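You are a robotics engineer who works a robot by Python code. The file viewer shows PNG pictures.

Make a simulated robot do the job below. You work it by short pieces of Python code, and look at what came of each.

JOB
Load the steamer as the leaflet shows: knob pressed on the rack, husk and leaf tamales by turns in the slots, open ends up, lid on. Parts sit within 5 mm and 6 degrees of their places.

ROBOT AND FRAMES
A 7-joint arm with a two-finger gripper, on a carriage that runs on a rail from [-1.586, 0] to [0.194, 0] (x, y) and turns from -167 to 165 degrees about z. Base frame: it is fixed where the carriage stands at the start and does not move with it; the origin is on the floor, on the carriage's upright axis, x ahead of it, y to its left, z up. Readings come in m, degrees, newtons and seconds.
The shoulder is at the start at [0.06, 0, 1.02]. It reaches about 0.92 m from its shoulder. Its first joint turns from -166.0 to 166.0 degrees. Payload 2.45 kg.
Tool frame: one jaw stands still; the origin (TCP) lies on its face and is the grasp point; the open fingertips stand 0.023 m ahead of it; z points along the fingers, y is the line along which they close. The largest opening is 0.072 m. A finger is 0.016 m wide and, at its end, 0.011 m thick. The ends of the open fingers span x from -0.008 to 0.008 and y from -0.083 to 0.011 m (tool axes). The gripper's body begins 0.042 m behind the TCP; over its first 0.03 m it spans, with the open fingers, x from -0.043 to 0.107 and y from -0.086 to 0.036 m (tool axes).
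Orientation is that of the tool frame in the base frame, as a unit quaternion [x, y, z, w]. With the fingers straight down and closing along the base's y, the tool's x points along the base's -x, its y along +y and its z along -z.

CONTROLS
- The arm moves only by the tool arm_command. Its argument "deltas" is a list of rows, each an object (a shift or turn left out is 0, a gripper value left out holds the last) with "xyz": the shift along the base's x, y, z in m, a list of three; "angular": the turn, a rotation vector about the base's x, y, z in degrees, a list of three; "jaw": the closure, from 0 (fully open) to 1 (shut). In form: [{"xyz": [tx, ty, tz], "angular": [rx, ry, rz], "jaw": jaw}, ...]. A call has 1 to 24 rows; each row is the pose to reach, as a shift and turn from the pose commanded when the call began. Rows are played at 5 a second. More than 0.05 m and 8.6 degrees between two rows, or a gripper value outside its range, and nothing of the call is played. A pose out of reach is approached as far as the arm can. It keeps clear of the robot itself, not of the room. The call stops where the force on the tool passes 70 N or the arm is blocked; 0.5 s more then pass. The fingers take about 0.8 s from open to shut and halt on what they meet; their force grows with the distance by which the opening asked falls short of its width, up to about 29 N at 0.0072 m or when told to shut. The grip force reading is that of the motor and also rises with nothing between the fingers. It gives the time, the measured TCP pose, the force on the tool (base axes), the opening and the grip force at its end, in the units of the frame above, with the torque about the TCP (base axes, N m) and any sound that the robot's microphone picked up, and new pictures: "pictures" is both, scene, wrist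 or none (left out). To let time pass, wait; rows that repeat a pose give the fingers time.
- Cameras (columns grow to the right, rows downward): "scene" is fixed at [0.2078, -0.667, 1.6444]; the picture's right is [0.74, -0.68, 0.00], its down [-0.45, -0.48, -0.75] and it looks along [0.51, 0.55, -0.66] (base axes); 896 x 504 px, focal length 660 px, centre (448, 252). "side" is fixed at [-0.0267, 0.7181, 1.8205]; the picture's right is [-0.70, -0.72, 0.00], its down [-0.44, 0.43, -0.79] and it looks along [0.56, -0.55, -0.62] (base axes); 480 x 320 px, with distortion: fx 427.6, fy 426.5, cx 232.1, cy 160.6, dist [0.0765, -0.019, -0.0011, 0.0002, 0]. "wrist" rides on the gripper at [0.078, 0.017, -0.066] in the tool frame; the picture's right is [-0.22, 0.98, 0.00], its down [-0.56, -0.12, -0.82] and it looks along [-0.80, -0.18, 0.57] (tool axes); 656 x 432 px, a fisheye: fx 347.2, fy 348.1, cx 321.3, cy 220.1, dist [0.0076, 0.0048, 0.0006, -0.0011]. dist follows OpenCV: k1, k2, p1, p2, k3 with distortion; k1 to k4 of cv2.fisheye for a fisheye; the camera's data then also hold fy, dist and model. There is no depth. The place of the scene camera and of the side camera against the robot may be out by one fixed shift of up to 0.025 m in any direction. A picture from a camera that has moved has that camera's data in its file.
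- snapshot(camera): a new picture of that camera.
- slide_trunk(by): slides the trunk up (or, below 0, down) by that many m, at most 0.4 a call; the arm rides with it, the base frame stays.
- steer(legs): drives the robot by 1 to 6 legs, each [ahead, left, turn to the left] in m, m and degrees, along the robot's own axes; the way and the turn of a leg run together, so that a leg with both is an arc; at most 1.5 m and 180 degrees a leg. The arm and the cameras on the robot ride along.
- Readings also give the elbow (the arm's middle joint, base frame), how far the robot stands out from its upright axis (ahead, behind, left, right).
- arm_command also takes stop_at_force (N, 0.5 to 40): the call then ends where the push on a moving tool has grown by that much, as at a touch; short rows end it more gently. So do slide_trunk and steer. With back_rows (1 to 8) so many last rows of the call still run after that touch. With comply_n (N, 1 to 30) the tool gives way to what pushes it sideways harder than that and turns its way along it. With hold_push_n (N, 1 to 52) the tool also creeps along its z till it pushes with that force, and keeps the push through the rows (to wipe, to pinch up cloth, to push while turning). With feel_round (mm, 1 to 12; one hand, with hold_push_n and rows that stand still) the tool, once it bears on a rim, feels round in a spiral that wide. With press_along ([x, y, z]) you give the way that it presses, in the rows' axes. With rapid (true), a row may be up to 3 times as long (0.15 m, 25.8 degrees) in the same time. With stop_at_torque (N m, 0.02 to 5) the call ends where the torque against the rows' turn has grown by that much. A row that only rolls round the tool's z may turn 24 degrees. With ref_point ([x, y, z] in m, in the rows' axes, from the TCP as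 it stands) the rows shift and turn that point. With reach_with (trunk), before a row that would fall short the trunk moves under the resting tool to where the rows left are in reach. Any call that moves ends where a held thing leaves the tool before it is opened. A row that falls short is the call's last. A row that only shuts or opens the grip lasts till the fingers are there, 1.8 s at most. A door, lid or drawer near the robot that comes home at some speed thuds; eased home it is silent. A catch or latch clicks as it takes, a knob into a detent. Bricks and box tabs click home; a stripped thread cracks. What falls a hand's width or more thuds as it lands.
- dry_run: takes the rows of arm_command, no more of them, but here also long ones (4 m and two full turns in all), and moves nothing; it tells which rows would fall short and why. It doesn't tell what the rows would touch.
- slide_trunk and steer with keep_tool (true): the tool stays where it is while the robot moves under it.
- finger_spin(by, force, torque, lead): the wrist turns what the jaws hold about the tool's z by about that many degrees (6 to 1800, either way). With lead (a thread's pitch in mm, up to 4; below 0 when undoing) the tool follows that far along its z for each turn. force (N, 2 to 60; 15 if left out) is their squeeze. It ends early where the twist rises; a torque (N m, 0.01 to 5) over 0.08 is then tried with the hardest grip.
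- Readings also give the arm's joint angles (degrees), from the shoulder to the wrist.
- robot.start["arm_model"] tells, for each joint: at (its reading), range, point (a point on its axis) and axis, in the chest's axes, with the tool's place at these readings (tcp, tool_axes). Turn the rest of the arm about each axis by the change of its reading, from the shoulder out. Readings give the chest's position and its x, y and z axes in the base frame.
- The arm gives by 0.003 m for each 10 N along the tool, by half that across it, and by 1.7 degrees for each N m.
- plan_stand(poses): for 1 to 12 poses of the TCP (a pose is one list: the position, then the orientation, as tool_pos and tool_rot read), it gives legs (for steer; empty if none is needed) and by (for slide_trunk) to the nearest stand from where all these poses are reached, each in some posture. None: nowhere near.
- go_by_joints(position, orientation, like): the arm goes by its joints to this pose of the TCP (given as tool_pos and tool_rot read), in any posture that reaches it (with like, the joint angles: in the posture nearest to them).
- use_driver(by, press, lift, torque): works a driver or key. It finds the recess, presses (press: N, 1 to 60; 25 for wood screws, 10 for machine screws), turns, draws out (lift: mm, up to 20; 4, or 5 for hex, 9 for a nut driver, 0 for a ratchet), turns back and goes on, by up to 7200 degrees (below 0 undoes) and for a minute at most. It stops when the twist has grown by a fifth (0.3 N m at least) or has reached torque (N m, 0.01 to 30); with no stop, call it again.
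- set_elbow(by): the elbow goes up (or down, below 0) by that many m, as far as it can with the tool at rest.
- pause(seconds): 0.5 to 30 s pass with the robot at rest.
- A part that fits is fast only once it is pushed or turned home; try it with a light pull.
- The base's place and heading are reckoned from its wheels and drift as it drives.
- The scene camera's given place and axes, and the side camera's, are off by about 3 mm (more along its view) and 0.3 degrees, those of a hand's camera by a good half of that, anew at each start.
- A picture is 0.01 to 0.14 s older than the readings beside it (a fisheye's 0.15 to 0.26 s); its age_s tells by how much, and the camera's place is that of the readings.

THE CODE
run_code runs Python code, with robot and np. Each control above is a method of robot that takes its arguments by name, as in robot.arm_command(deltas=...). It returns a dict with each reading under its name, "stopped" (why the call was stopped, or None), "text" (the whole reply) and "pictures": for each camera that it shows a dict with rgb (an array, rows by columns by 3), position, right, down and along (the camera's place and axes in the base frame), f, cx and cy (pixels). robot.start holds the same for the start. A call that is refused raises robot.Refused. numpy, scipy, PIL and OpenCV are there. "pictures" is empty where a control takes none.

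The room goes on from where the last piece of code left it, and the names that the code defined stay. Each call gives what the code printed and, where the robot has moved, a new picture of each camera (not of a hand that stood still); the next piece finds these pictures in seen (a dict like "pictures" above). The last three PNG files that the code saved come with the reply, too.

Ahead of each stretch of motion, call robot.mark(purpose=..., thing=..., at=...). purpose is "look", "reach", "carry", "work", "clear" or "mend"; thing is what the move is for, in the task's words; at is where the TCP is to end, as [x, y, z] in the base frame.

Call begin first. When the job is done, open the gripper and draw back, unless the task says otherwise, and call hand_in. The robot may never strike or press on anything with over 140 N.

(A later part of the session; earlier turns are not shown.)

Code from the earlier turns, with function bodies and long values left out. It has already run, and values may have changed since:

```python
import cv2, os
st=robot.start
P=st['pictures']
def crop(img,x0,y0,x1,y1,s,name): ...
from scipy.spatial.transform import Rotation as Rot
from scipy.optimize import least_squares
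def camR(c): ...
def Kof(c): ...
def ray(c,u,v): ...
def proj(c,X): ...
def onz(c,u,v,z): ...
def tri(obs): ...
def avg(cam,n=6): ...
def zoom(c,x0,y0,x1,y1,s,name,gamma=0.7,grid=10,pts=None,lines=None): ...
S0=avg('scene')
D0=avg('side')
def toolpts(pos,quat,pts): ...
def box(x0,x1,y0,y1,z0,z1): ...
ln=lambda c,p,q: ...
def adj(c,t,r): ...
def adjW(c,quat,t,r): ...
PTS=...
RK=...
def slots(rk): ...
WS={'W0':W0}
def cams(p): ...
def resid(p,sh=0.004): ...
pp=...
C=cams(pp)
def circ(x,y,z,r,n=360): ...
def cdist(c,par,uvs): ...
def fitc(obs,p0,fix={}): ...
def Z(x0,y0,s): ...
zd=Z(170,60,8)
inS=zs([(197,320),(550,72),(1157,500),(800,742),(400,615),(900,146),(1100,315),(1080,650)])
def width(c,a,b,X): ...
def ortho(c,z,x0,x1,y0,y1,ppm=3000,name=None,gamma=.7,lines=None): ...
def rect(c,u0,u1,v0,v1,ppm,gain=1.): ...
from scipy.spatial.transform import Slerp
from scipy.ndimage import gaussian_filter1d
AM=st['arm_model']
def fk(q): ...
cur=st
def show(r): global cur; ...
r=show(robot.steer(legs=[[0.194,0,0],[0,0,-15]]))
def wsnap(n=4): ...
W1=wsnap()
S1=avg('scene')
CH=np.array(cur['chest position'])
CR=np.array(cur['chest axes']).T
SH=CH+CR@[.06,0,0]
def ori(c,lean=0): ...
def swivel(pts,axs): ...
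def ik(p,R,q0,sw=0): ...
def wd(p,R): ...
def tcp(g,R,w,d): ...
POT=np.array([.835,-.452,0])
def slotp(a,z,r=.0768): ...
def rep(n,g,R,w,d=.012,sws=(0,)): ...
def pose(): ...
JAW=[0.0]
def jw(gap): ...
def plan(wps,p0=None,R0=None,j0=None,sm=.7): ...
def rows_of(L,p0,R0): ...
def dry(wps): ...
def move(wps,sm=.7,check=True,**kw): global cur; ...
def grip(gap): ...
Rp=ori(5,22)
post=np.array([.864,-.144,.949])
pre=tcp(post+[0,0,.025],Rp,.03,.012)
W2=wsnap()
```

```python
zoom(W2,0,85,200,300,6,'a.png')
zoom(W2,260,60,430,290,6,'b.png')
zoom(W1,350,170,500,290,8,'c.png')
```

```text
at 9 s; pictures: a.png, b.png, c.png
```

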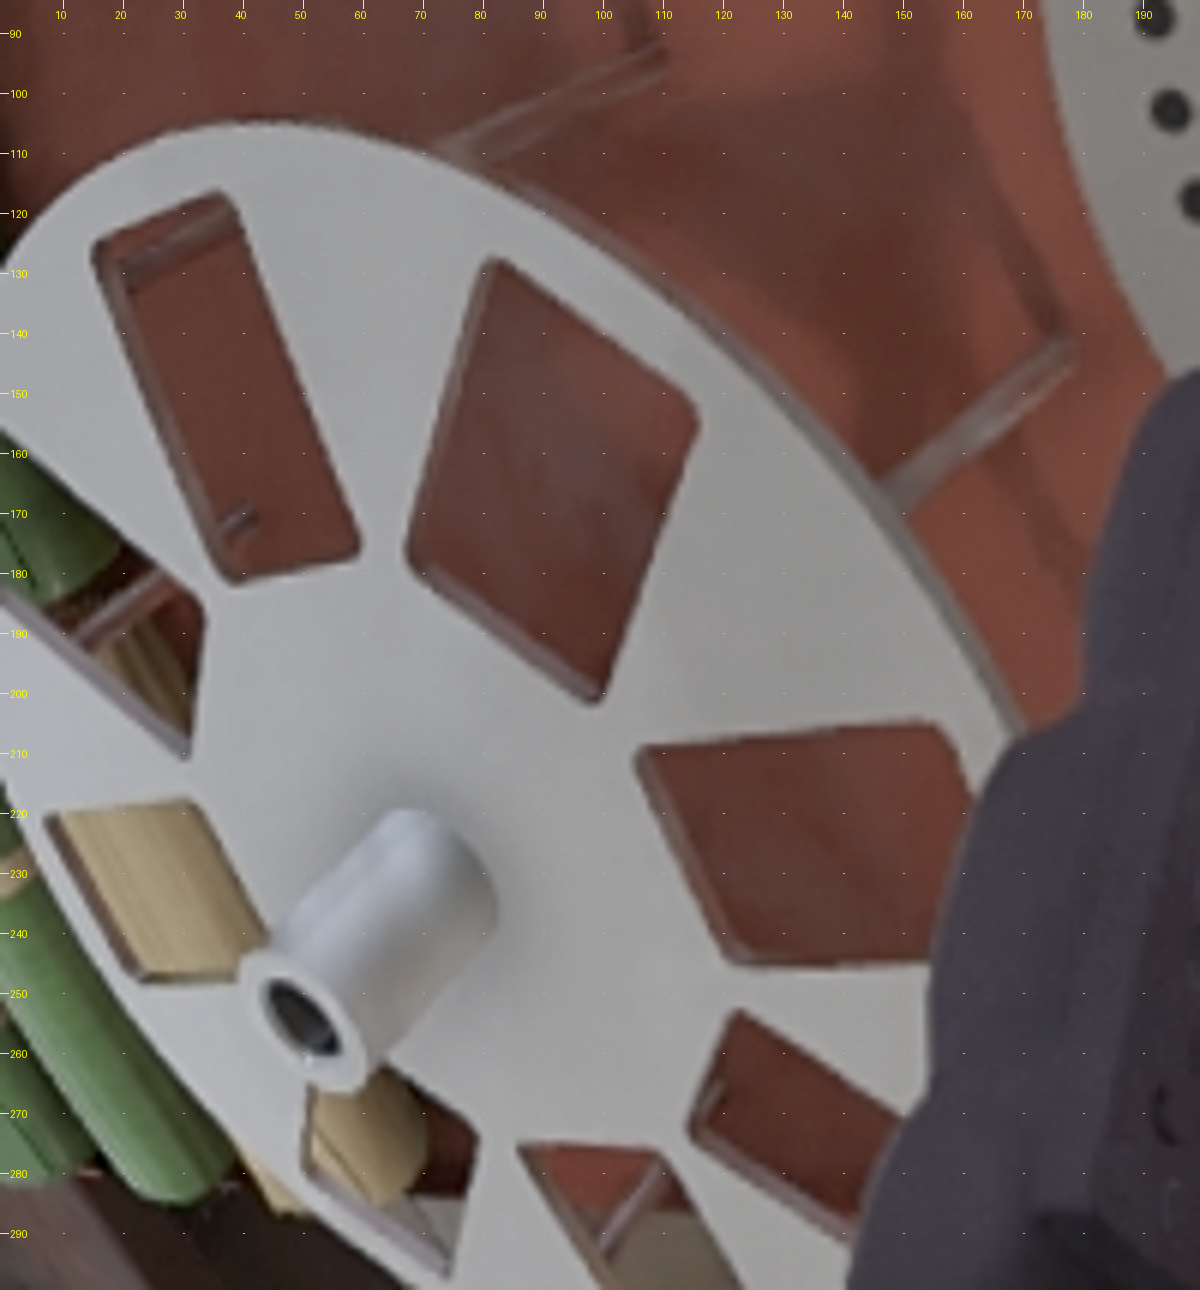

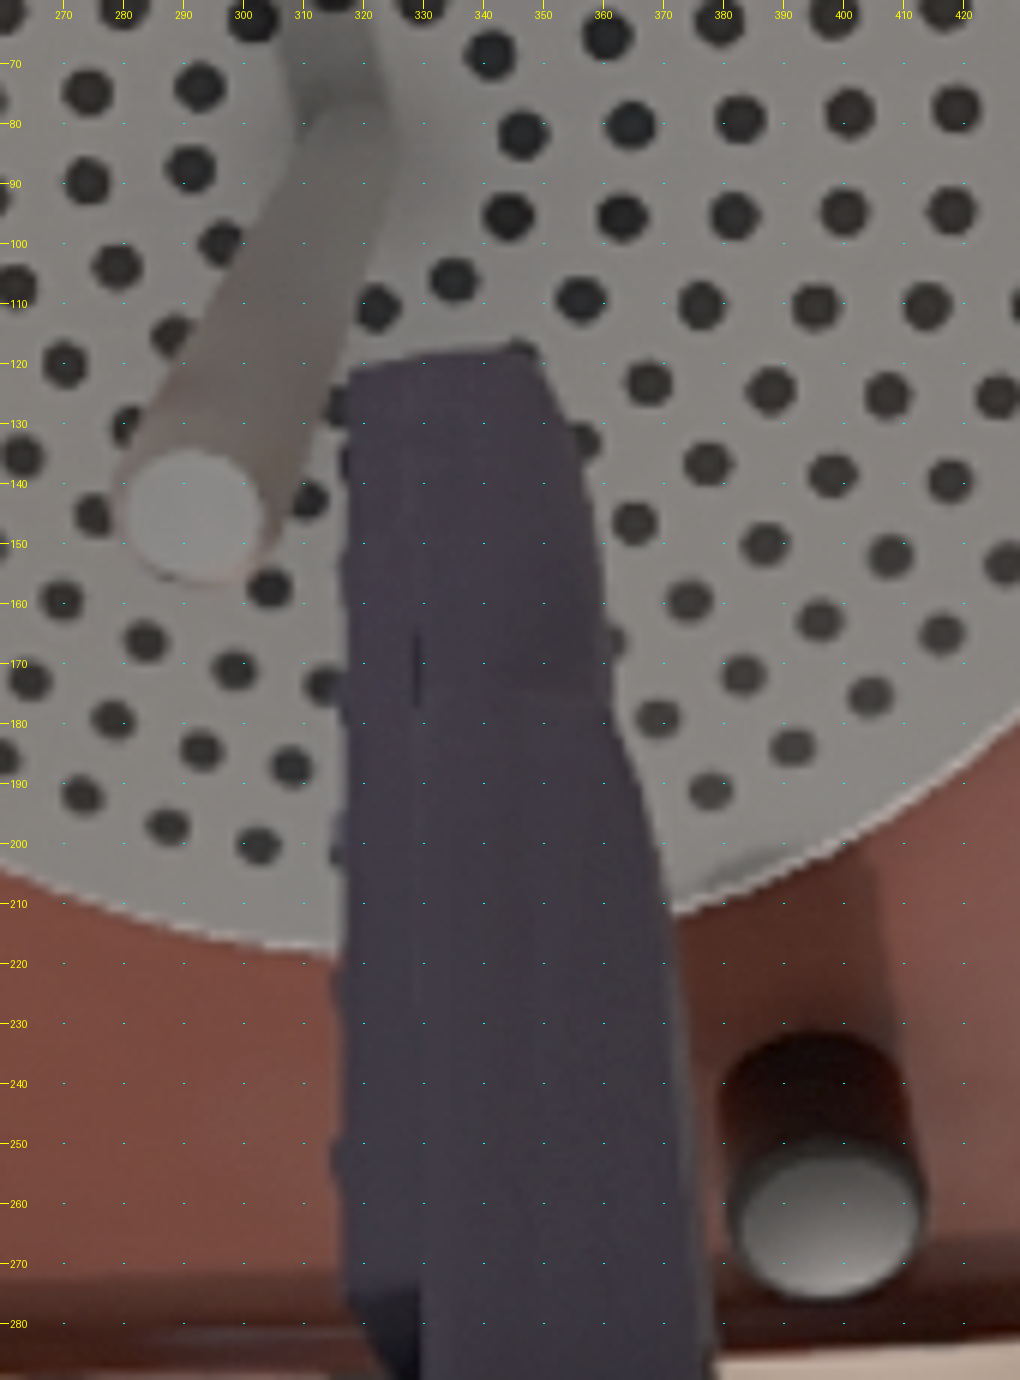

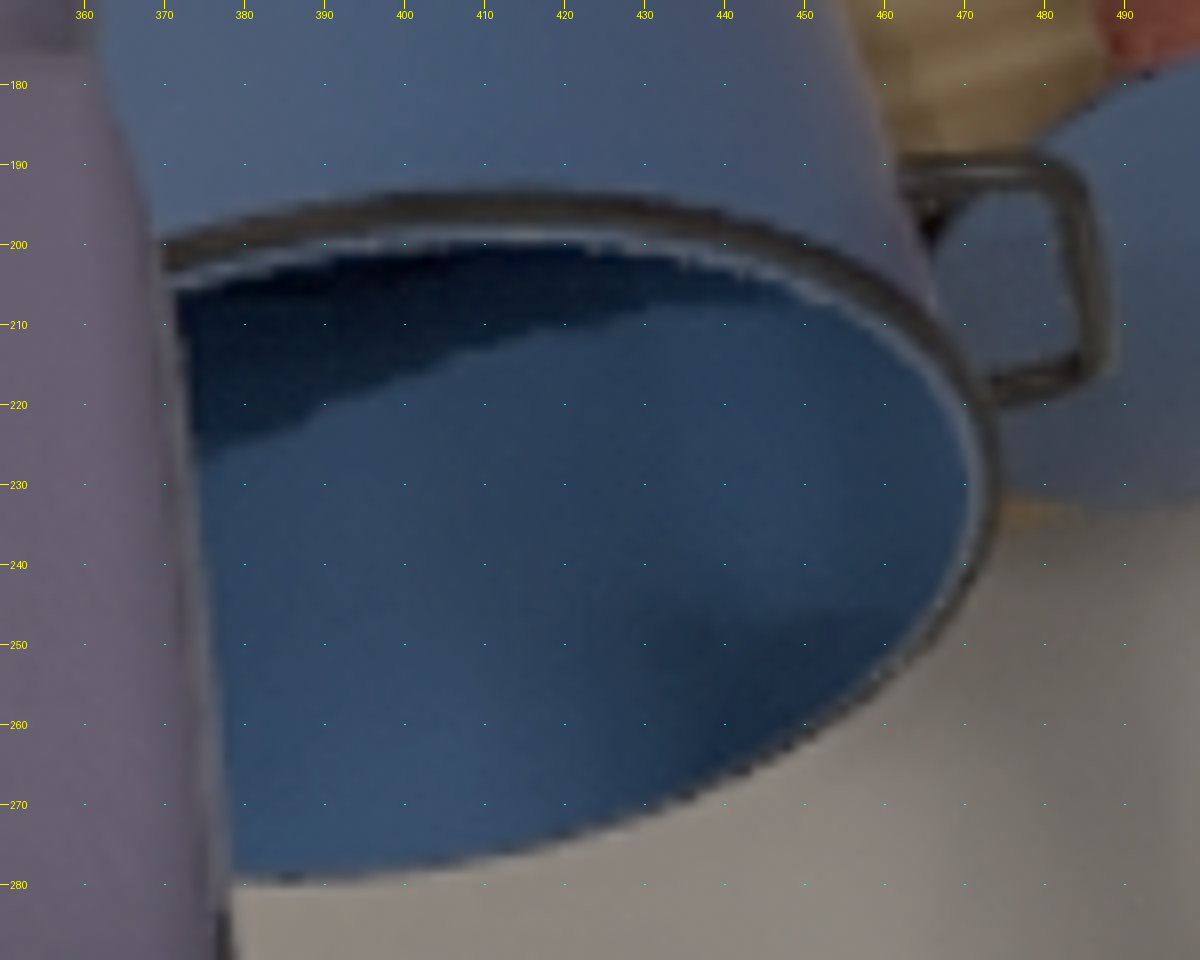

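```python
WS.update(W1=W1,W2=W2)
for n,uv in dict(post_top=(563.7,168.3),knob_top=(509.9,72.6),lidknob=(514.3,218.6),lf1=(615.7,165.5),lf3=(607,270.8),lf4=(635,219.2),leg3=(593.3,57.3),leg4=(591.2,91.5)).items(): PTS[n]['W1']=uv
for n,uv in dict(post_top=(292,145.4),knob_top=(397.4,263.7),hub_top=(49.9,254.1),leg4=(176.8,142.7)).items(): PTS[n]['W2']=uv
PTS['led1']=dict(S=(393.8,290.8),W1=(190.2,383.9)); names=list(PTS)
RK['W2']=[(13.8,125),(37.8,115.2),(60.3,177.5),(37,182.5),(80.5,126),(117,153),(99.8,203.5),(66,179),(104,208.8),(120.8,246),(156,204),(122.3,252),(113.3,273.3),(85,274.6),(109.8,276.2),(33.8,185.5),(31.3,212),(6.3,220),(32,217)]
RK['W1']=[(632.5,53.3),(645.8,67),(633.5,81.3),(619.6,68.5),(608.8,92),(607.3,106.5),(632.6,85),(629.7,99.5)]
CI={'rim':{'S':inS,'W1':Z(350,170,8)([(200,285),(500,240),(750,283),(900,365),(968,480),(900,655),(700,797),(400,868)])},
'plate':{'S':Z(440,190,5)([(76,440),(360,238),(730,500),(440,690),(200,632),(600,653),(600,288),(160,300)]),'D':zd([(240,820),(500,675),(735,820),(520,980),(650,938)]),'W2':[(260,205),(290,215.5),(372,212),(400,200.3),(429,179),(172.3,70),(475,65),(181,125),(194,147)]}}
wn=list(WS); cn=list(CI)
def cams(p):
    C={'S':adj(S0,p[0:3]+p[3:6],p[6:9]),'D':adj(D0,p[0:3]+p[9:12],p[12:15])}; o=28+3*len(names)
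    for i,k in enumerate(wn): C[k]=adj(adjW(WS[k],WS[k]['quat'],p[15:18],p[18:21]),p[o+6*i:o+6*i+3],p[o+6*i+3:o+6*i+6])
    return C
def resid2(p):
    r=[resid(p,.004)]; C=cams(p); o=28+3*len(names)
    for i,k in enumerate(wn): r+= [p[o+6*i:o+6*i+3]/(.002 if k=='W0' else .0005),p[o+6*i+3:o+6*i+6]/(.15 if k=='W0' else .07)]
    o+=6*len(wn)
    for i,n in enumerate(cn):
        x,y,z,rad=p[o+4*i:o+4*i+4]
        for k,L in CI[n].items(): r.append([(np.linalg.norm(onz(C[k],*uv,z)[:2]-[x,y])-rad)/.001 for uv in L])
    return np.concatenate(r)
p0=np.r_[pp,[.41,-.39,1.286],np.zeros(18),[.835,-.452,1.021,.1175],[.865,-.144,.826,.114]]
sol=least_squares(resid2,p0,loss='soft_l1',x_scale='jac',max_nfev=40); pp2=sol.x
sd=np.sqrt(np.diag(np.linalg.inv(sol.jac.T@sol.jac)))
print(sol.cost,len(sol.fun)); print(pp2[:21].reshape(-1,3)); print('rack',pp2[21:28],sd[21:28])
XP={n:pp2[28+3*i:31+3*i] for i,n in enumerate(names)}
for i,n in enumerate(names): print(n,XP[n],sd[28+3*i:31+3*i])
print(pp2[-26:-8].reshape(-1,6)); print(pp2[-8:],sd[-8:])
C=cams(pp2)
def cw(w): return adjW(w,w['quat'],pp2[15:18],pp2[18:21])
def cs(s): return dict(C['S'],rgb=s['rgb'])
def cd(s): return dict(C['D'],rgb=s['rgb'])
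print('post',width(C['W2'],(278,141),(306.5,148.5),XP['post_top']),'knob',width(C['W2'],(380.5,262),(414,260),XP['knob_top']),'hub',width(C['W2'],(40,243.5),(59.5,265.5),XP['hub_top']),'hole',width(C['W2'],(44,248),(56,260.5),XP['hub_top']))
```

```text
65.71110656380567 375
[[ 0.0008 -0.0028 -0.0174]
 [ 0.0006 -0.0006  0.0002]
 [-0.0875  0.4343 -0.1579]
 [-0.0006  0.0005 -0.0007]
 [-0.0421  0.0443  0.0517]
 [-0.0009 -0.      0.0001]
 [-0.1463  0.0251 -0.0648]]
rack [0.7936 0.076  0.8892 0.0917 0.0507 0.1024 0.0349] [0.001  0.0011 0.0014 0.1494 0.0002 0.0003 0.0003]
post_top [ 0.8637 -0.1434  0.9471] [0.0008 0.0008 0.0015]
knob_top [ 0.7162 -0.195   0.8487] [0.0008 0.0007 0.0015]
lidknob [ 1.1107 -0.2182  0.8711] [0.0025 0.0014 0.0024]
hub_top [0.7939 0.0761 0.9225] [0.0011 0.0012 0.0015]
lf1 [1.0324 0.0499 0.8633] [0.002  0.0015 0.0019]
lf2 [1.0391 0.2518 0.8832] [0.0021 0.0018 0.002 ]
lf3 [ 1.142  -0.0384  1.0504] [0.0022 0.0015 0.0018]
lf4 [1.0959 0.0614 0.9736] [0.0021 0.0016 0.0018]
lf5 [1.1351 0.2643 1.0501] [0.0023 0.0019 0.0019]
leg1 [0.697  0.036  0.8237] [0.0014 0.0014 0.0018]
leg2 [0.6983 0.1155 0.8236] [0.0015 0.0016 0.0019]
leg3 [ 0.7536 -0.0181  0.8223] [0.0021 0.0018 0.0026]
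leg4 [ 0.8325 -0.0177  0.8216] [0.001  0.001  0.0016]
led [ 0.3151 -0.3193  1.1981] [0.0011 0.0012 0.0017]
led1 [ 0.4117 -0.3914  1.2859] [0.001  0.001  0.0013]
[[ 0.0011  0.0004 -0.0004  0.0486 -0.005   0.1038]
 [-0.     -0.0001  0.      0.009  -0.0055 -0.03  ]
 [-0.     -0.     -0.     -0.0003 -0.0072  0.0181]]
[ 0.8321 -0.4513  1.0219  0.1177  0.8638 -0.1431  0.8261  0.1138] [0.0022 0.0009 0.0021 0.0006 0.001  0.0009 0.0016 0.0004]
post 0.011641568554291222 knob 0.028730507240950012 hub 0.024359076624738615 hole 0.014412300761026044
at 9 s; pictures: none, as the robot has not moved
```

```python
post=np.array([.8637,-.1433,.930]); g=tcp(post,Rp,.0135,.006)
move([(tcp(post+[0,0,.012],Rp,.022,.006),Rp,.03,.02),(g,Rp,.026,.01)])
grip(0)
W3=wsnap(); zoom(W3,150,0,560,320,3,'a.png',grid=20)
```

```text
{'stopped': None, 'clock': 11.2, 'tool_pos': [0.8592, -0.1518, 0.9358], 'tool_rot': [0.981, 0.042, 0.191, -0.008], 'wrist_force': [0.0, -1.2, 0.6], 'torque': [-0.03, 0.01, -0.01], 'finger_gap': 0.025, 'finger_force': 0.0, 'joint angles': [-7.4, 50.4, -10.5, 92.9, 37.7, 24.8, 116.6], 'elbow': [0.5822, -0.0693, 1.337], 'chest position': [0.1911, 0.0007, 1.1067]}
  > joints allow a turn about the tool's z of: [80.0, -360.0]
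  rows 6 err mm [-2.8 -1.6  0.2] deg [-0.02 -0.04 -0.1 ]
{'stopped': None, 'clock': 12.0, 'tool_pos': [0.8592, -0.1516, 0.9359], 'tool_rot': [0.981, 0.042, 0.191, -0.008], 'wrist_force': [0.7, 0.3, -0.7], 'torque': [-0.06, 0.05, -0.06], 'finger_gap': 0.0111, 'finger_force': 29.0, 'joint angles': [-7.4, 50.4, -10.5, 92.9, 37.7, 24.8, 116.6], 'elbow': [0.5822, -0.0693, 1.337], 'chest position': [0.1911, 0.0007, 1.1067]}
  > mean force: [0.36, 0.48, 0.35]
  > joints allow a turn about the tool's z of: [80.0, -360.0]
at 12 s; pictures: scene, wrist, side, a.png
```

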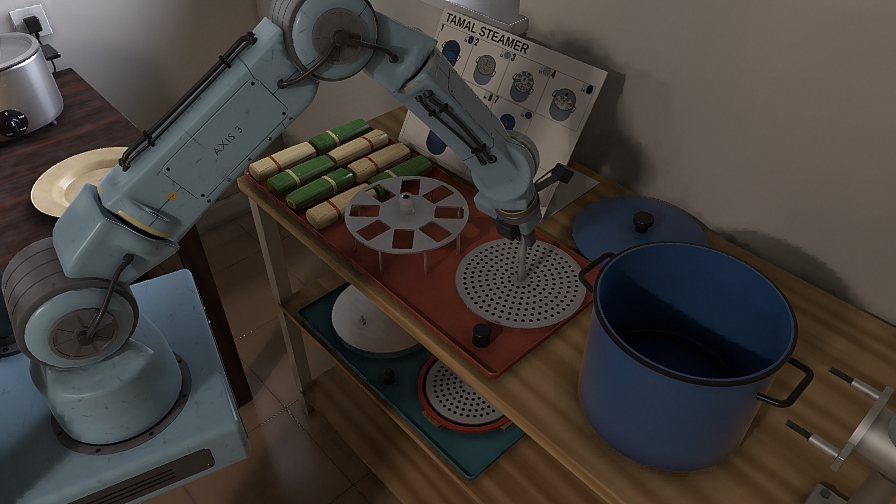

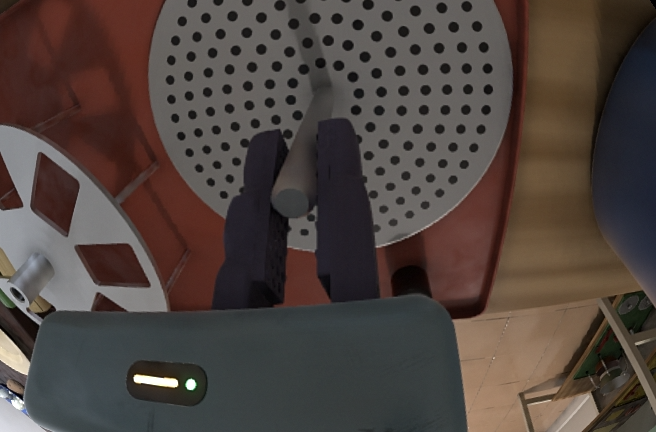

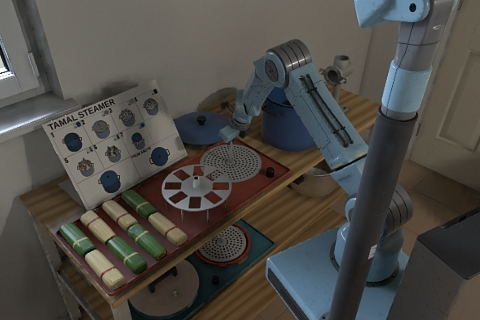

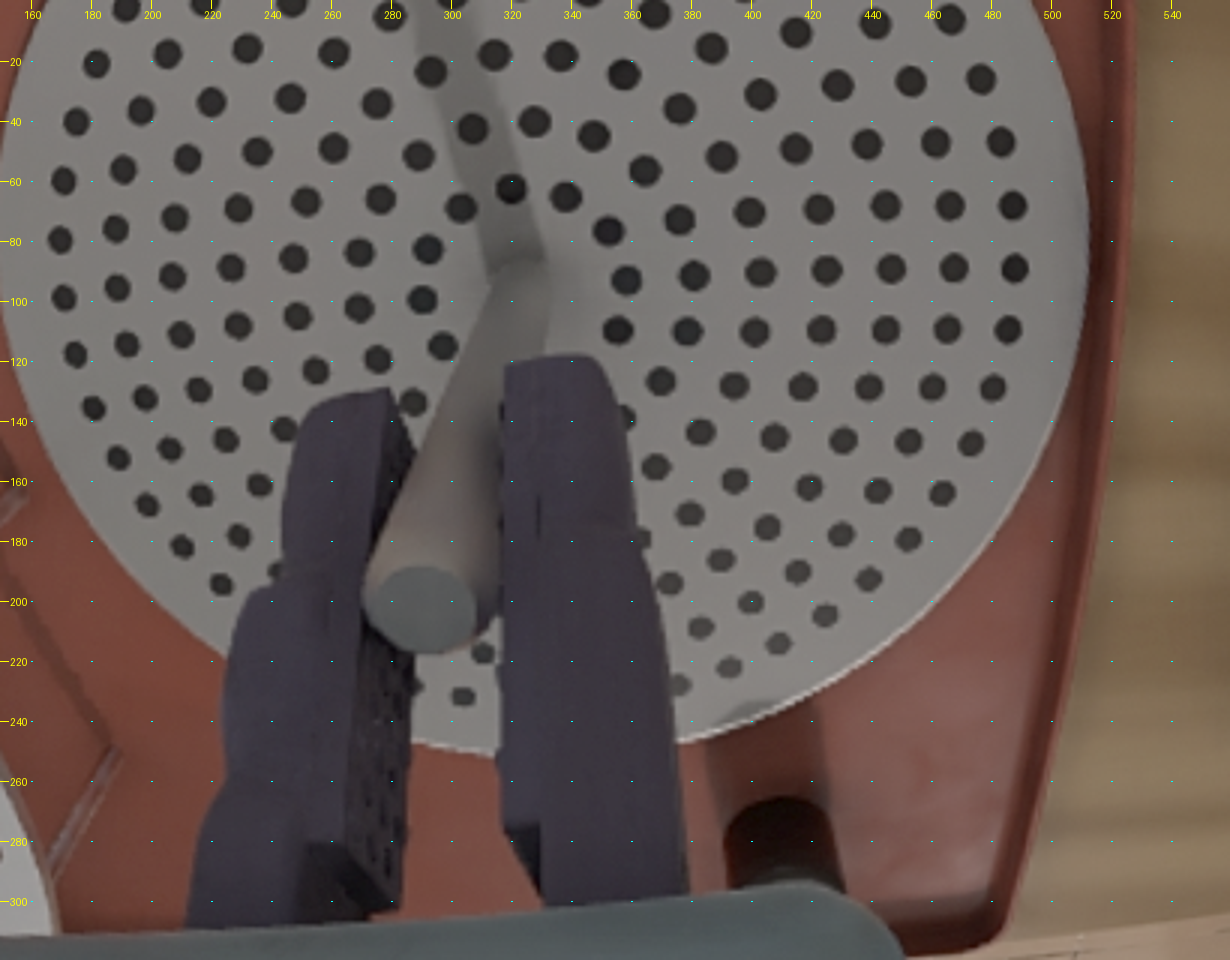

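```python
s=robot.snapshot(camera='wrist'); print({k:v for k,v in s.items() if k!='pictures'})
Rc0=Rot.from_quat(st['tool_rot']).as_matrix().T@camR(P['wrist']).T
tc0=Rot.from_quat(st['tool_rot']).inv().apply(P['wrist']['position']-np.array(st['tool_pos']))
def wpose(w):
    R=Rot.from_matrix(camR(w).T@Rc0.T); return np.array(w['position'])-R.apply(tc0),R
def pose(): return wpose(robot.snapshot(camera='wrist')['pictures']['wrist'])
print(pose()[0],wpose(W2)[0],pre)
def edge_fit(c,par,free=(0,1),search=.004,sign=0,mask=None,n=180,chan=None,thr=4,iters=2):
    "fit a level circle (x,y,z,r) to the strongest radial edges"
    par=np.array(par,float); im=cv2.GaussianBlur(c['rgb'].astype(np.float32),(0,0),.7); im=im.mean(2) if chan is None else im@np.array(chan,np.float32)
    for it in range(iters):
        U=[]
        for t in np.linspace(0,2*np.pi,n,endpoint=False):
            rr=par[3]+np.linspace(-search,search,41); q=proj(c,np.c_[par[0]+rr*np.cos(t),par[1]+rr*np.sin(t),np.full(41,par[2])])
            if q.min()<2 or q[:,0].max()>im.shape[1]-3 or q[:,1].max()>im.shape[0]-3: continue
            if mask is not None and not(mask(*q[0]) and mask(*q[-1])): continue
            v=cv2.remap(im,q[:,:1].astype(np.float32),q[:,1:].astype(np.float32),cv2.INTER_CUBIC)[:,0]
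            gr=gaussian_filter1d(v,1.5,order=1)/np.linalg.norm(q[1]-q[0]); gr=np.abs(gr) if sign==0 else gr*sign; i=np.argmax(gr)
            if gr[i]>thr and 1<i<39: U.append(q[i])
        U=np.array(U); D=np.array([ray(c,*u) for u in U]); o=np.array(c['position'])
        def f(v):
            p=par.copy(); p[list(free)]=v; X=o+D*((p[2]-o[2])/D[:,2:]); return (np.linalg.norm(X[:,:2]-p[:2],axis=1)-p[3])*1000
        s=least_squares(f,par[list(free)],loss='cauchy',f_scale=.4,x_scale=1e-3); par[list(free)]=s.x
    return par,U,(len(U),int((abs(s.fun)<.5).sum()),np.median(abs(s.fun)).round(2))
nof=lambda u,v: not(v>290 or (205<u<385 and v>110))
par,U,q=edge_fit(cw(W3),[.8638,-.145,.826,.1138],(0,1,2),sign=-1,mask=nof); print(par,q)
p,R=pose(); PLt=R.inv().apply(par[:3]-p); print('plate centre in tool',PLt)
POT=np.array([.8325,-.4513,0]); Rq=ori(0,22)
over=POT+[0,0,1.042]-Rq.apply(PLt); print(over,wd(over,Rq))
robot.mark(purpose='carry',thing='steamer plate',at=list(POT+[0,0,.848]-Rq.apply(PLt)))
move([(p+[0,0,.03],Rp,None,.02),(p+[-.012,0,.19],Rp,None,.035),([.84,-.21,over[2]+.008],Rq,None,.035),(over+[0,.03,.005],Rq,None,.035),(over,Rq,None,.02)])
W4=wsnap(); S4=avg('scene'); zoom(W4,0,0,656,330,2,'a.png',grid=20); zoom(S4,560,120,840,420,4,'b.png',grid=20)
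```

```text
{'stopped': None, 'text': 'taken', 'taken': ''}
[ 0.8588 -0.1493  0.9346] [ 0.8616 -0.1567  0.9837] [ 0.8608 -0.1593  0.9851]
[ 0.8629 -0.144   0.8256  0.1138] (86, 86, np.float64(0.02))
plate centre in tool [-0.0366 -0.0051  0.1028]
[ 0.8279 -0.4564  1.151 ] 0.7076414122431229
{'stopped': None, 'clock': 16.2, 'tool_pos': [0.8307, -0.4591, 1.1531], 'tool_rot': [0.982, 0.0, 0.19, 0.001], 'wrist_force': [0.6, 0.3, -2.2], 'torque': [-0.02, 0.03, -0.01], 'finger_gap': 0.0111, 'finger_force': 28.4, 'joint angles': [18.1, 55.2, -22.8, 41.7, 11.2, 84.5, 103.7], 'elbow': [0.534, -0.2233, 1.3097], 'chest position': [0.1912, 0.0006, 1.1071]}
  > joints allow a turn about the tool's z of: [80.0, -300.0]
  rows 19 err mm [1.6 1.6 0.7] deg [-0.12  0.18  0.14]
at 16 s; pictures: scene, wrist, side, a.png, b.png
```

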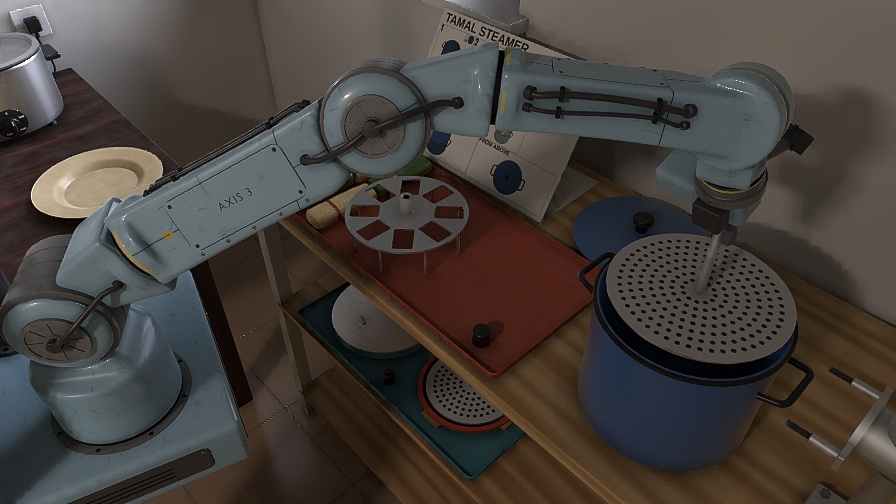

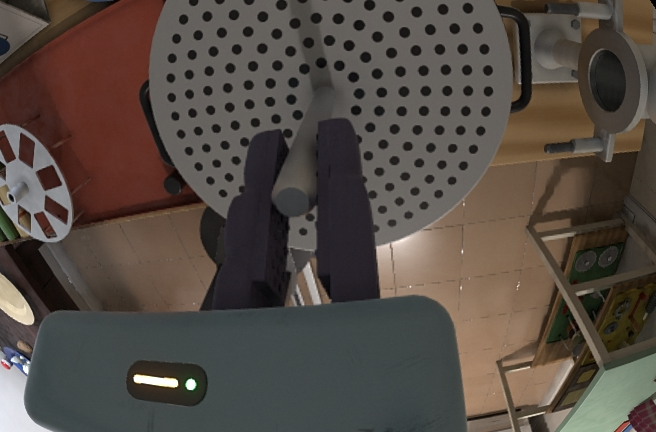

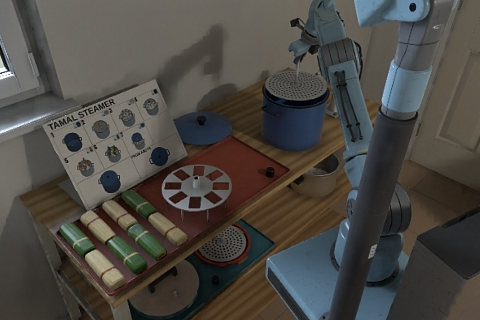

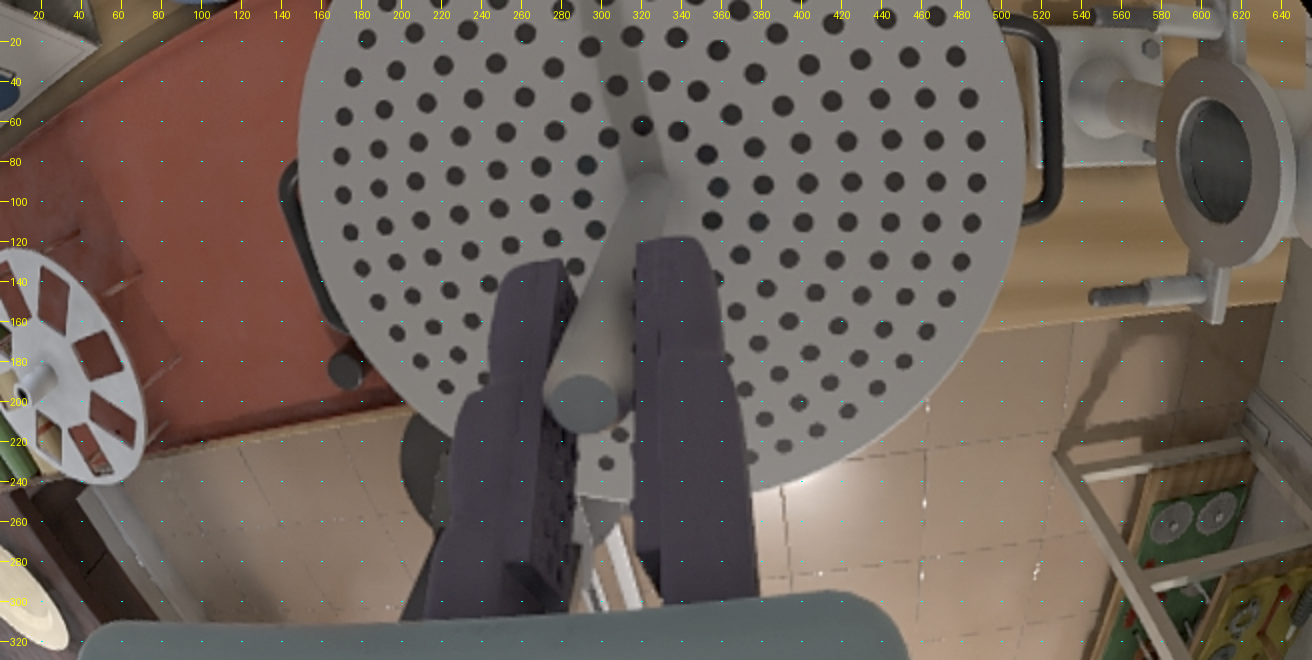

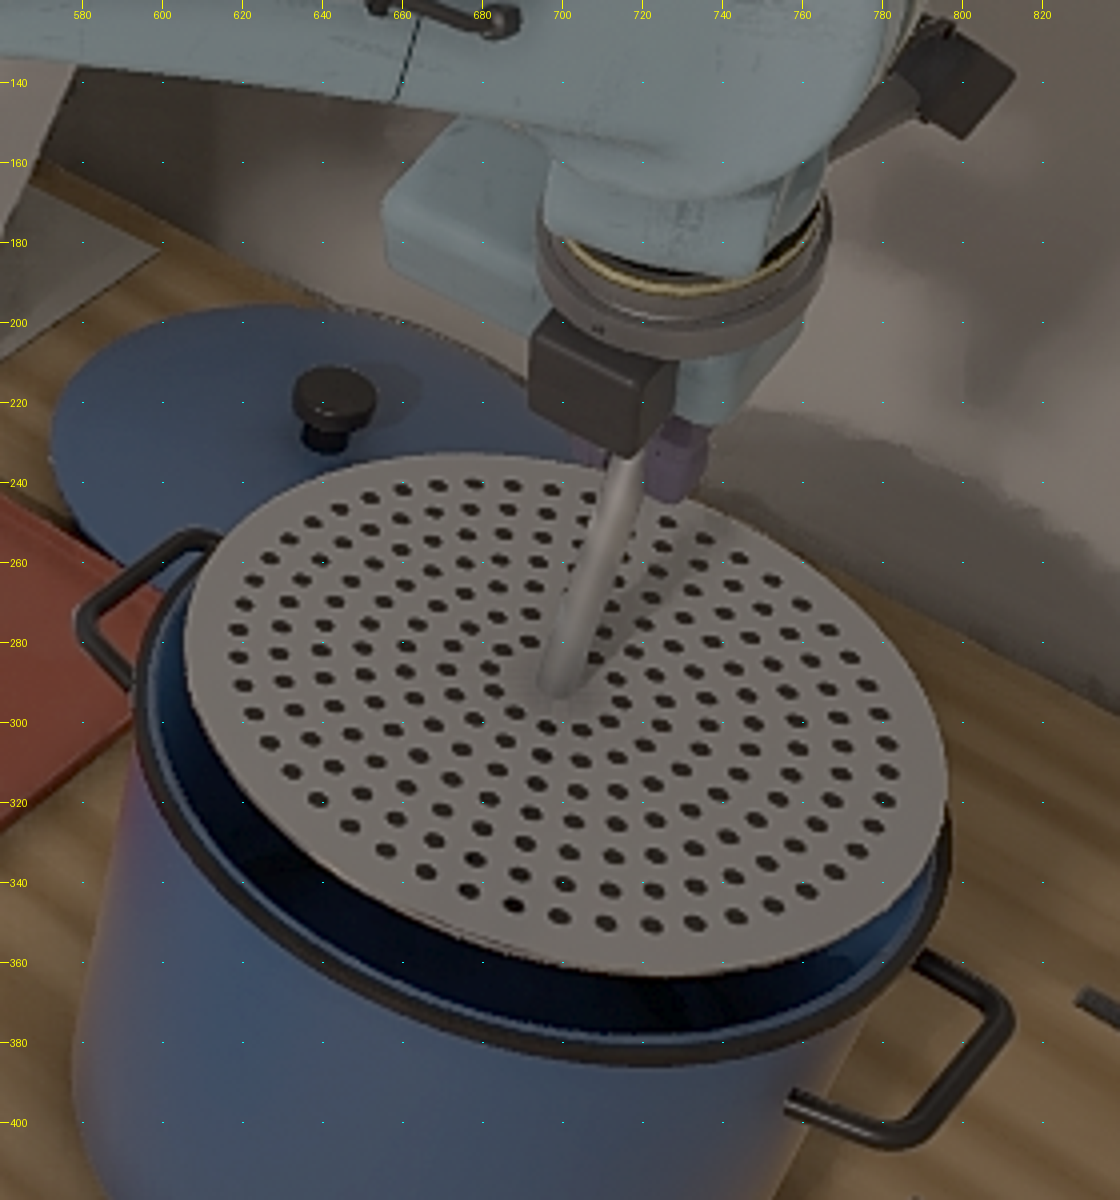

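```python
p,R=pose(); pc=p+R.apply(PLt); print('plate by hand',pc)
a,U,q=edge_fit(cs(S4),[*pc,.1138],(0,1),sign=-1,search=.006,mask=lambda u,v:not(695<u<740 and v<255)); print('plate by scene',a,q)
a2,U,q=edge_fit(cs(S4),a,(0,1,2),sign=-1,mask=lambda u,v:not(695<u<740 and v<255)); print('plate by scene',a2,q)
b,U2,q=edge_fit(cs(S0),[.8321,-.4513,1.0219,.1177],(0,1,3),sign=1,search=.003,thr=2); print('rim',b,q)
b2,U2,q=edge_fit(cs(S0),[.8321,-.4513,1.0219,.121],(0,1,3),sign=-1,search=.003,thr=2,chan=(-1,0,1)); print('rim blue outer',b2,q)
H=[(531.5,60),(138.5,95),(161,160),(526,25)]
for z in(.99,): print([onz(cw(W4),*uv,z) for uv in H],[onz(cw(W4),*uv,z) for uv in((503,13),(513,107),(148,83),(170,163))])
print(proj(cw(W4),[XP['knob_top'],XP['hub_top']]))
ortho(cw(W4),.99,.70,.97,-.64,-.26,name='a.png',lines=[circ(.8325,-.4513,0,.153)])
ortho(cs(S0),.99,.70,.97,-.64,-.26,name='b.png',lines=[circ(.8325,-.4513,0,.153)])
zoom(W4,0,150,200,230,6,'c.png',pts=proj(cw(W4),[XP['knob_top'],XP['hub_top']]))
```

```text
plate by hand [ 0.8337 -0.45    1.0426]
plate by scene [ 0.8329 -0.4531  1.0426  0.1138] (164, 135, np.float64(0.25))
plate by scene [ 0.8326 -0.4532  1.0429  0.1138] (165, 138, np.float64(0.24))
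rim [ 0.8291 -0.4526  1.0219  0.1165] (180, 154, np.float64(0.2))
rim blue outer [ 0.8283 -0.4526  1.0219  0.1196] (180, 121, np.float64(0.33))
[array([ 0.8332, -0.6049,  0.99  ]), array([ 0.8612, -0.2946,  0.99  ]), array([ 0.8002, -0.2925,  0.99  ]), array([ 0.86  , -0.6015,  0.99  ])] [array([ 0.8692, -0.5831,  0.99  ]), array([ 0.7966, -0.5881,  0.99  ]), array([ 0.8679, -0.3076,  0.99  ]), array([ 0.7955, -0.3004,  0.99  ])]
[[173.7615 185.2017]
 [ 11.8818 196.0805]]
at 16 s; pictures: a.png, b.png, c.png
```

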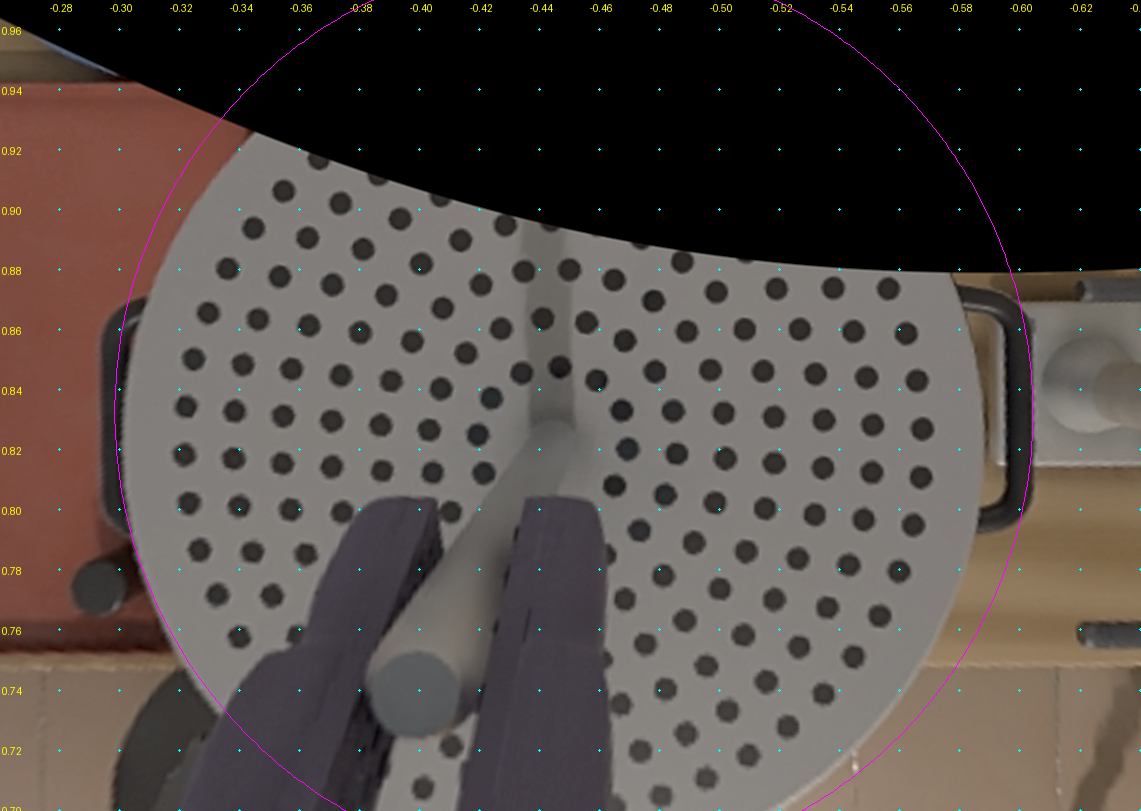

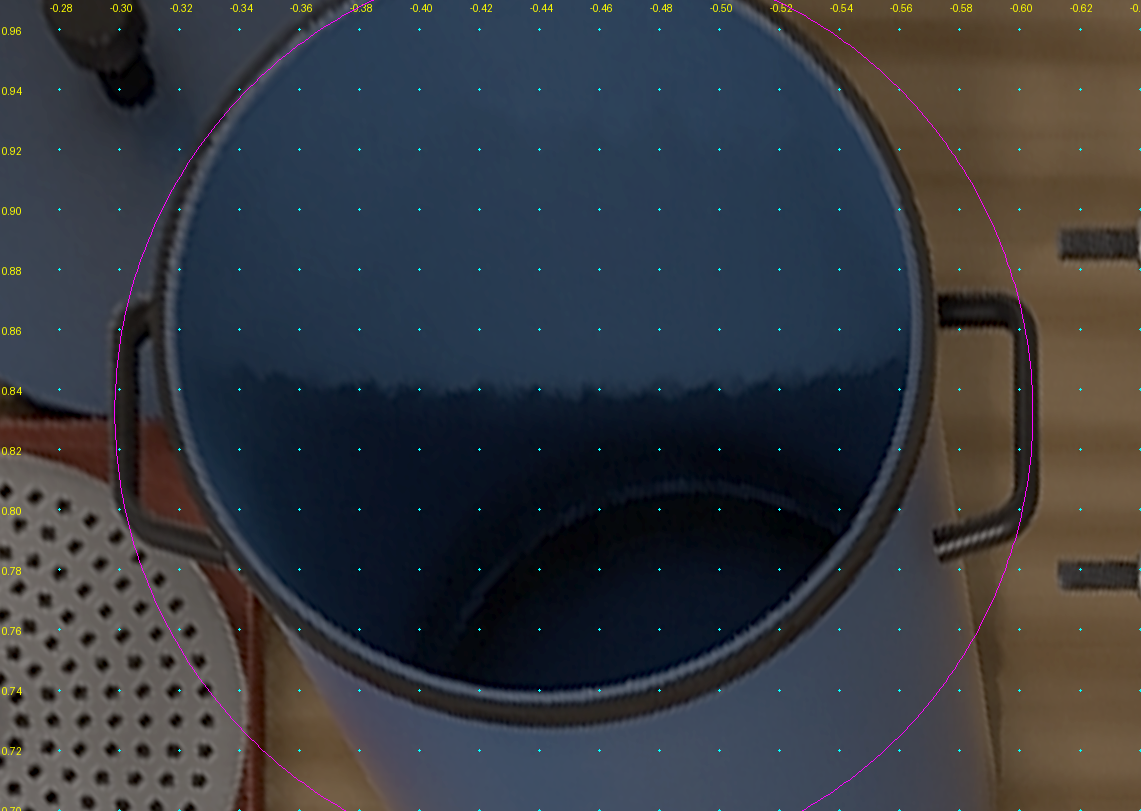

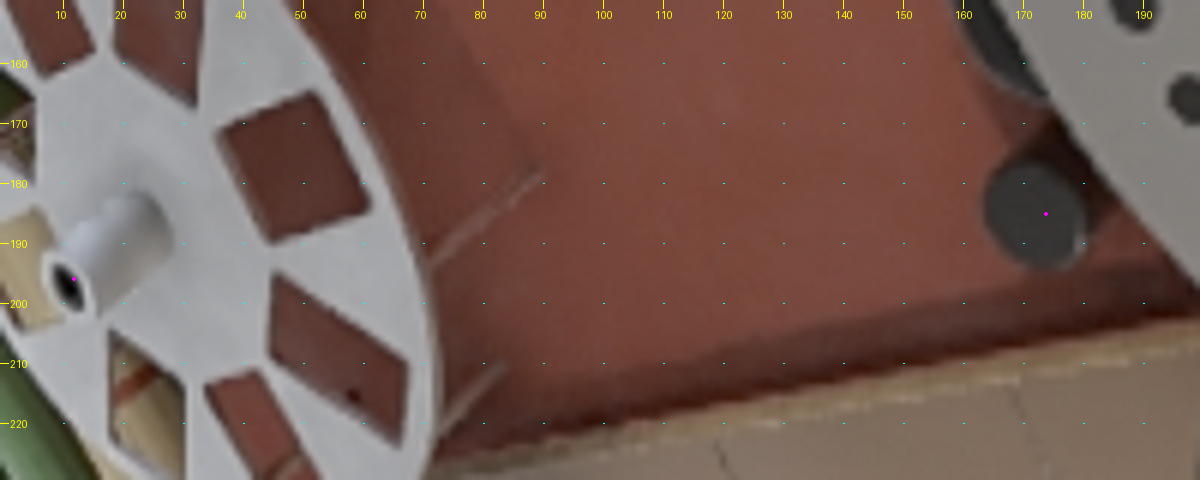

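```python
POT=np.array([.8328,-.4485,0]); off=Rq.apply(PLt)
move([(POT+[0,0,1.032]-off,Rq,None,.008),(POT+[0,0,.83]-off,Rq,None,.012)],stop_at_force=5)
p,R=pose(); print('plate at',p+R.apply(PLt))
W5=wsnap(); zoom(W5,0,0,656,330,2,'a.png',grid=20)
```

```text
{'stopped': "stopped in row 19: the force on the tool changed by as much as was asked; the commanded pose now lies on the row's line, as far along as the tool got", 'clock': 24.7, 'tool_pos': [0.8287, -0.4575, 0.9695], 'tool_rot': [0.981, -0.001, 0.192, -0.002], 'wrist_force': [0.0, -0.1, -2.0], 'torque': [0.02, 0.03, 0.0], 'finger_gap': 0.011, 'finger_force': 28.9, 'joint angles': [18.1, 62.8, -17.7, 58.4, 25.5, 57.4, 100.9], 'elbow': [0.5563, -0.2328, 1.2636], 'chest position': [0.1913, 0.0006, 1.107]}
  > joints allow a turn about the tool's z of: [90.0, -320.0]
  > stopped in row 19: the force on the tool changed by as much as was asked; the commanded pose now lies on the row's line, as far along as the tool got
  rows 22 err mm [-1.8 -0.6 27.1] deg [ 0.11 -0.31  0.13]
plate at [ 0.8315 -0.4489  0.8572]
at 25 s; pictures: scene, wrist, side, a.png
```

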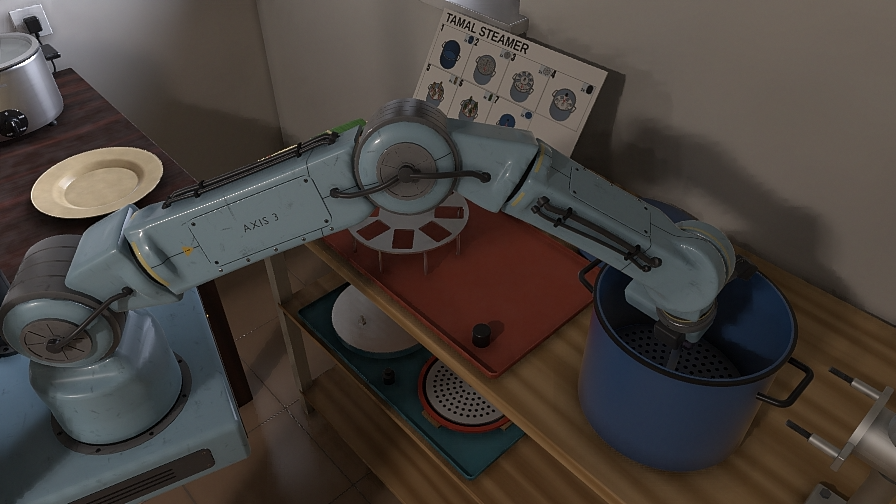

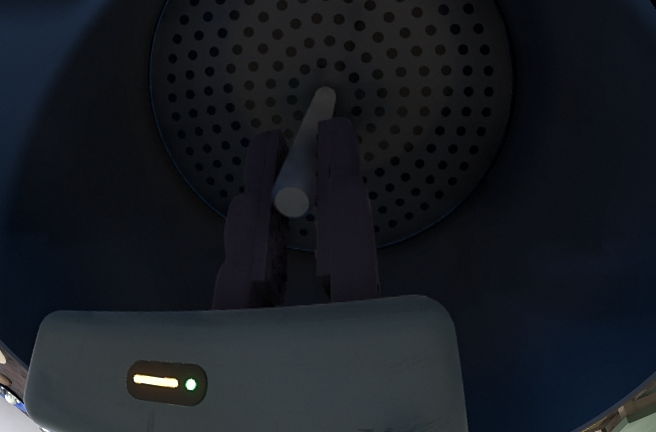

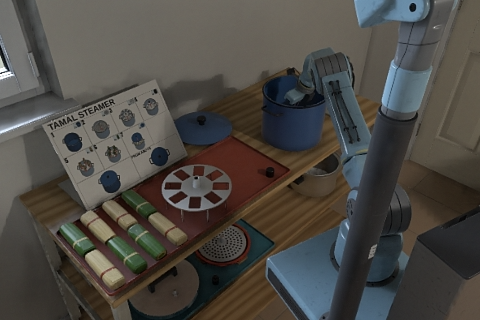

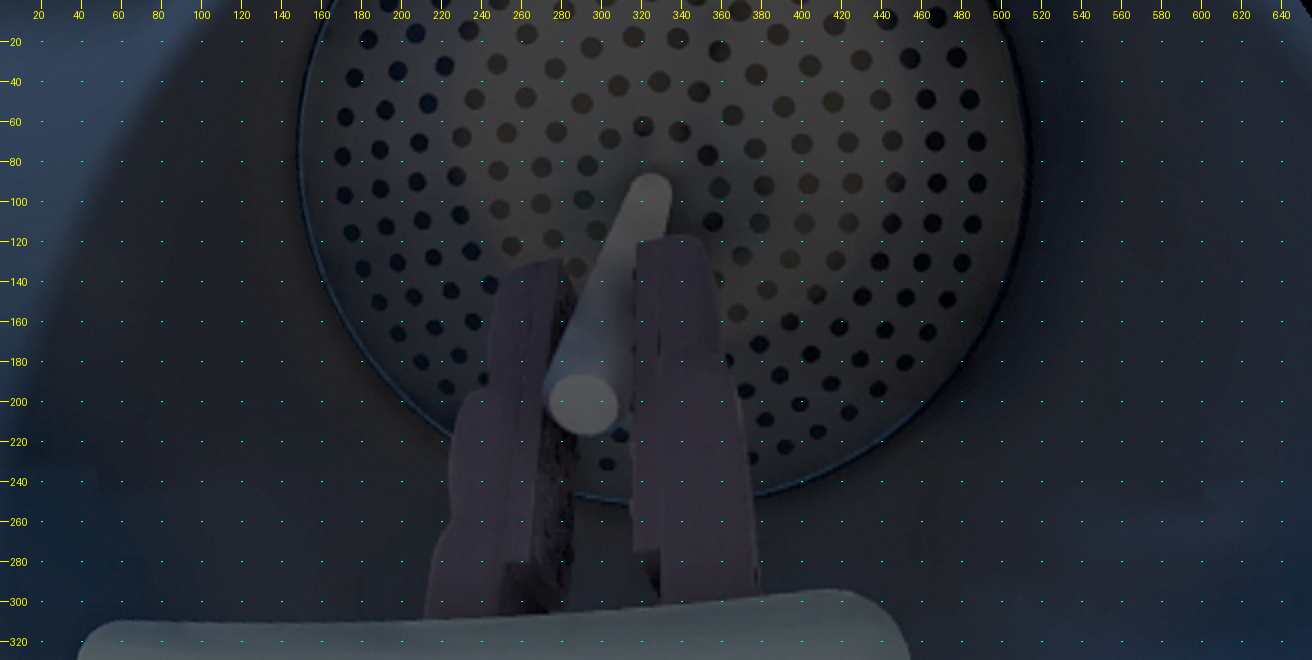

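```python
p,R=pose()
move([(p+[0.0008,0,-.008],R,None,.001)],sm=.3,stop_at_force=3)
p,R=pose(); print('plate at',p+R.apply(PLt))
W5=wsnap(8); zoom(W5,120,0,540,270,3,'a.png',grid=20,gamma=.45)
```

```text
{'stopped': "stopped in row 4: the force on the tool changed by as much as was asked; the commanded pose now lies on the row's line, as far along as the tool got", 'clock': 26.1, 'tool_pos': [0.8288, -0.4574, 0.9686], 'tool_rot': [0.981, -0.001, 0.192, -0.001], 'wrist_force': [-0.3, 0.2, -2.1], 'torque': [0.01, 0.01, 0.01], 'finger_gap': 0.011, 'finger_force': 28.5, 'joint angles': [18.0, 62.8, -17.7, 58.3, 25.5, 57.4, 101.1], 'elbow': [0.5611, -0.2313, 1.2602], 'chest position': [0.1913, 0.0006, 1.107]}
  > joints allow a turn about the tool's z of: [90.0, -320.0]
  > stopped in row 4: the force on the tool changed by as much as was asked; the commanded pose now lies on the row's line, as far along as the tool got
  rows 10 err mm [1.3 0.1 9.1] deg [-0.02 -0.01 -0.11]
plate at [ 0.8336 -0.4489  0.8582]
at 26 s; pictures: scene, wrist, side, a.png
```

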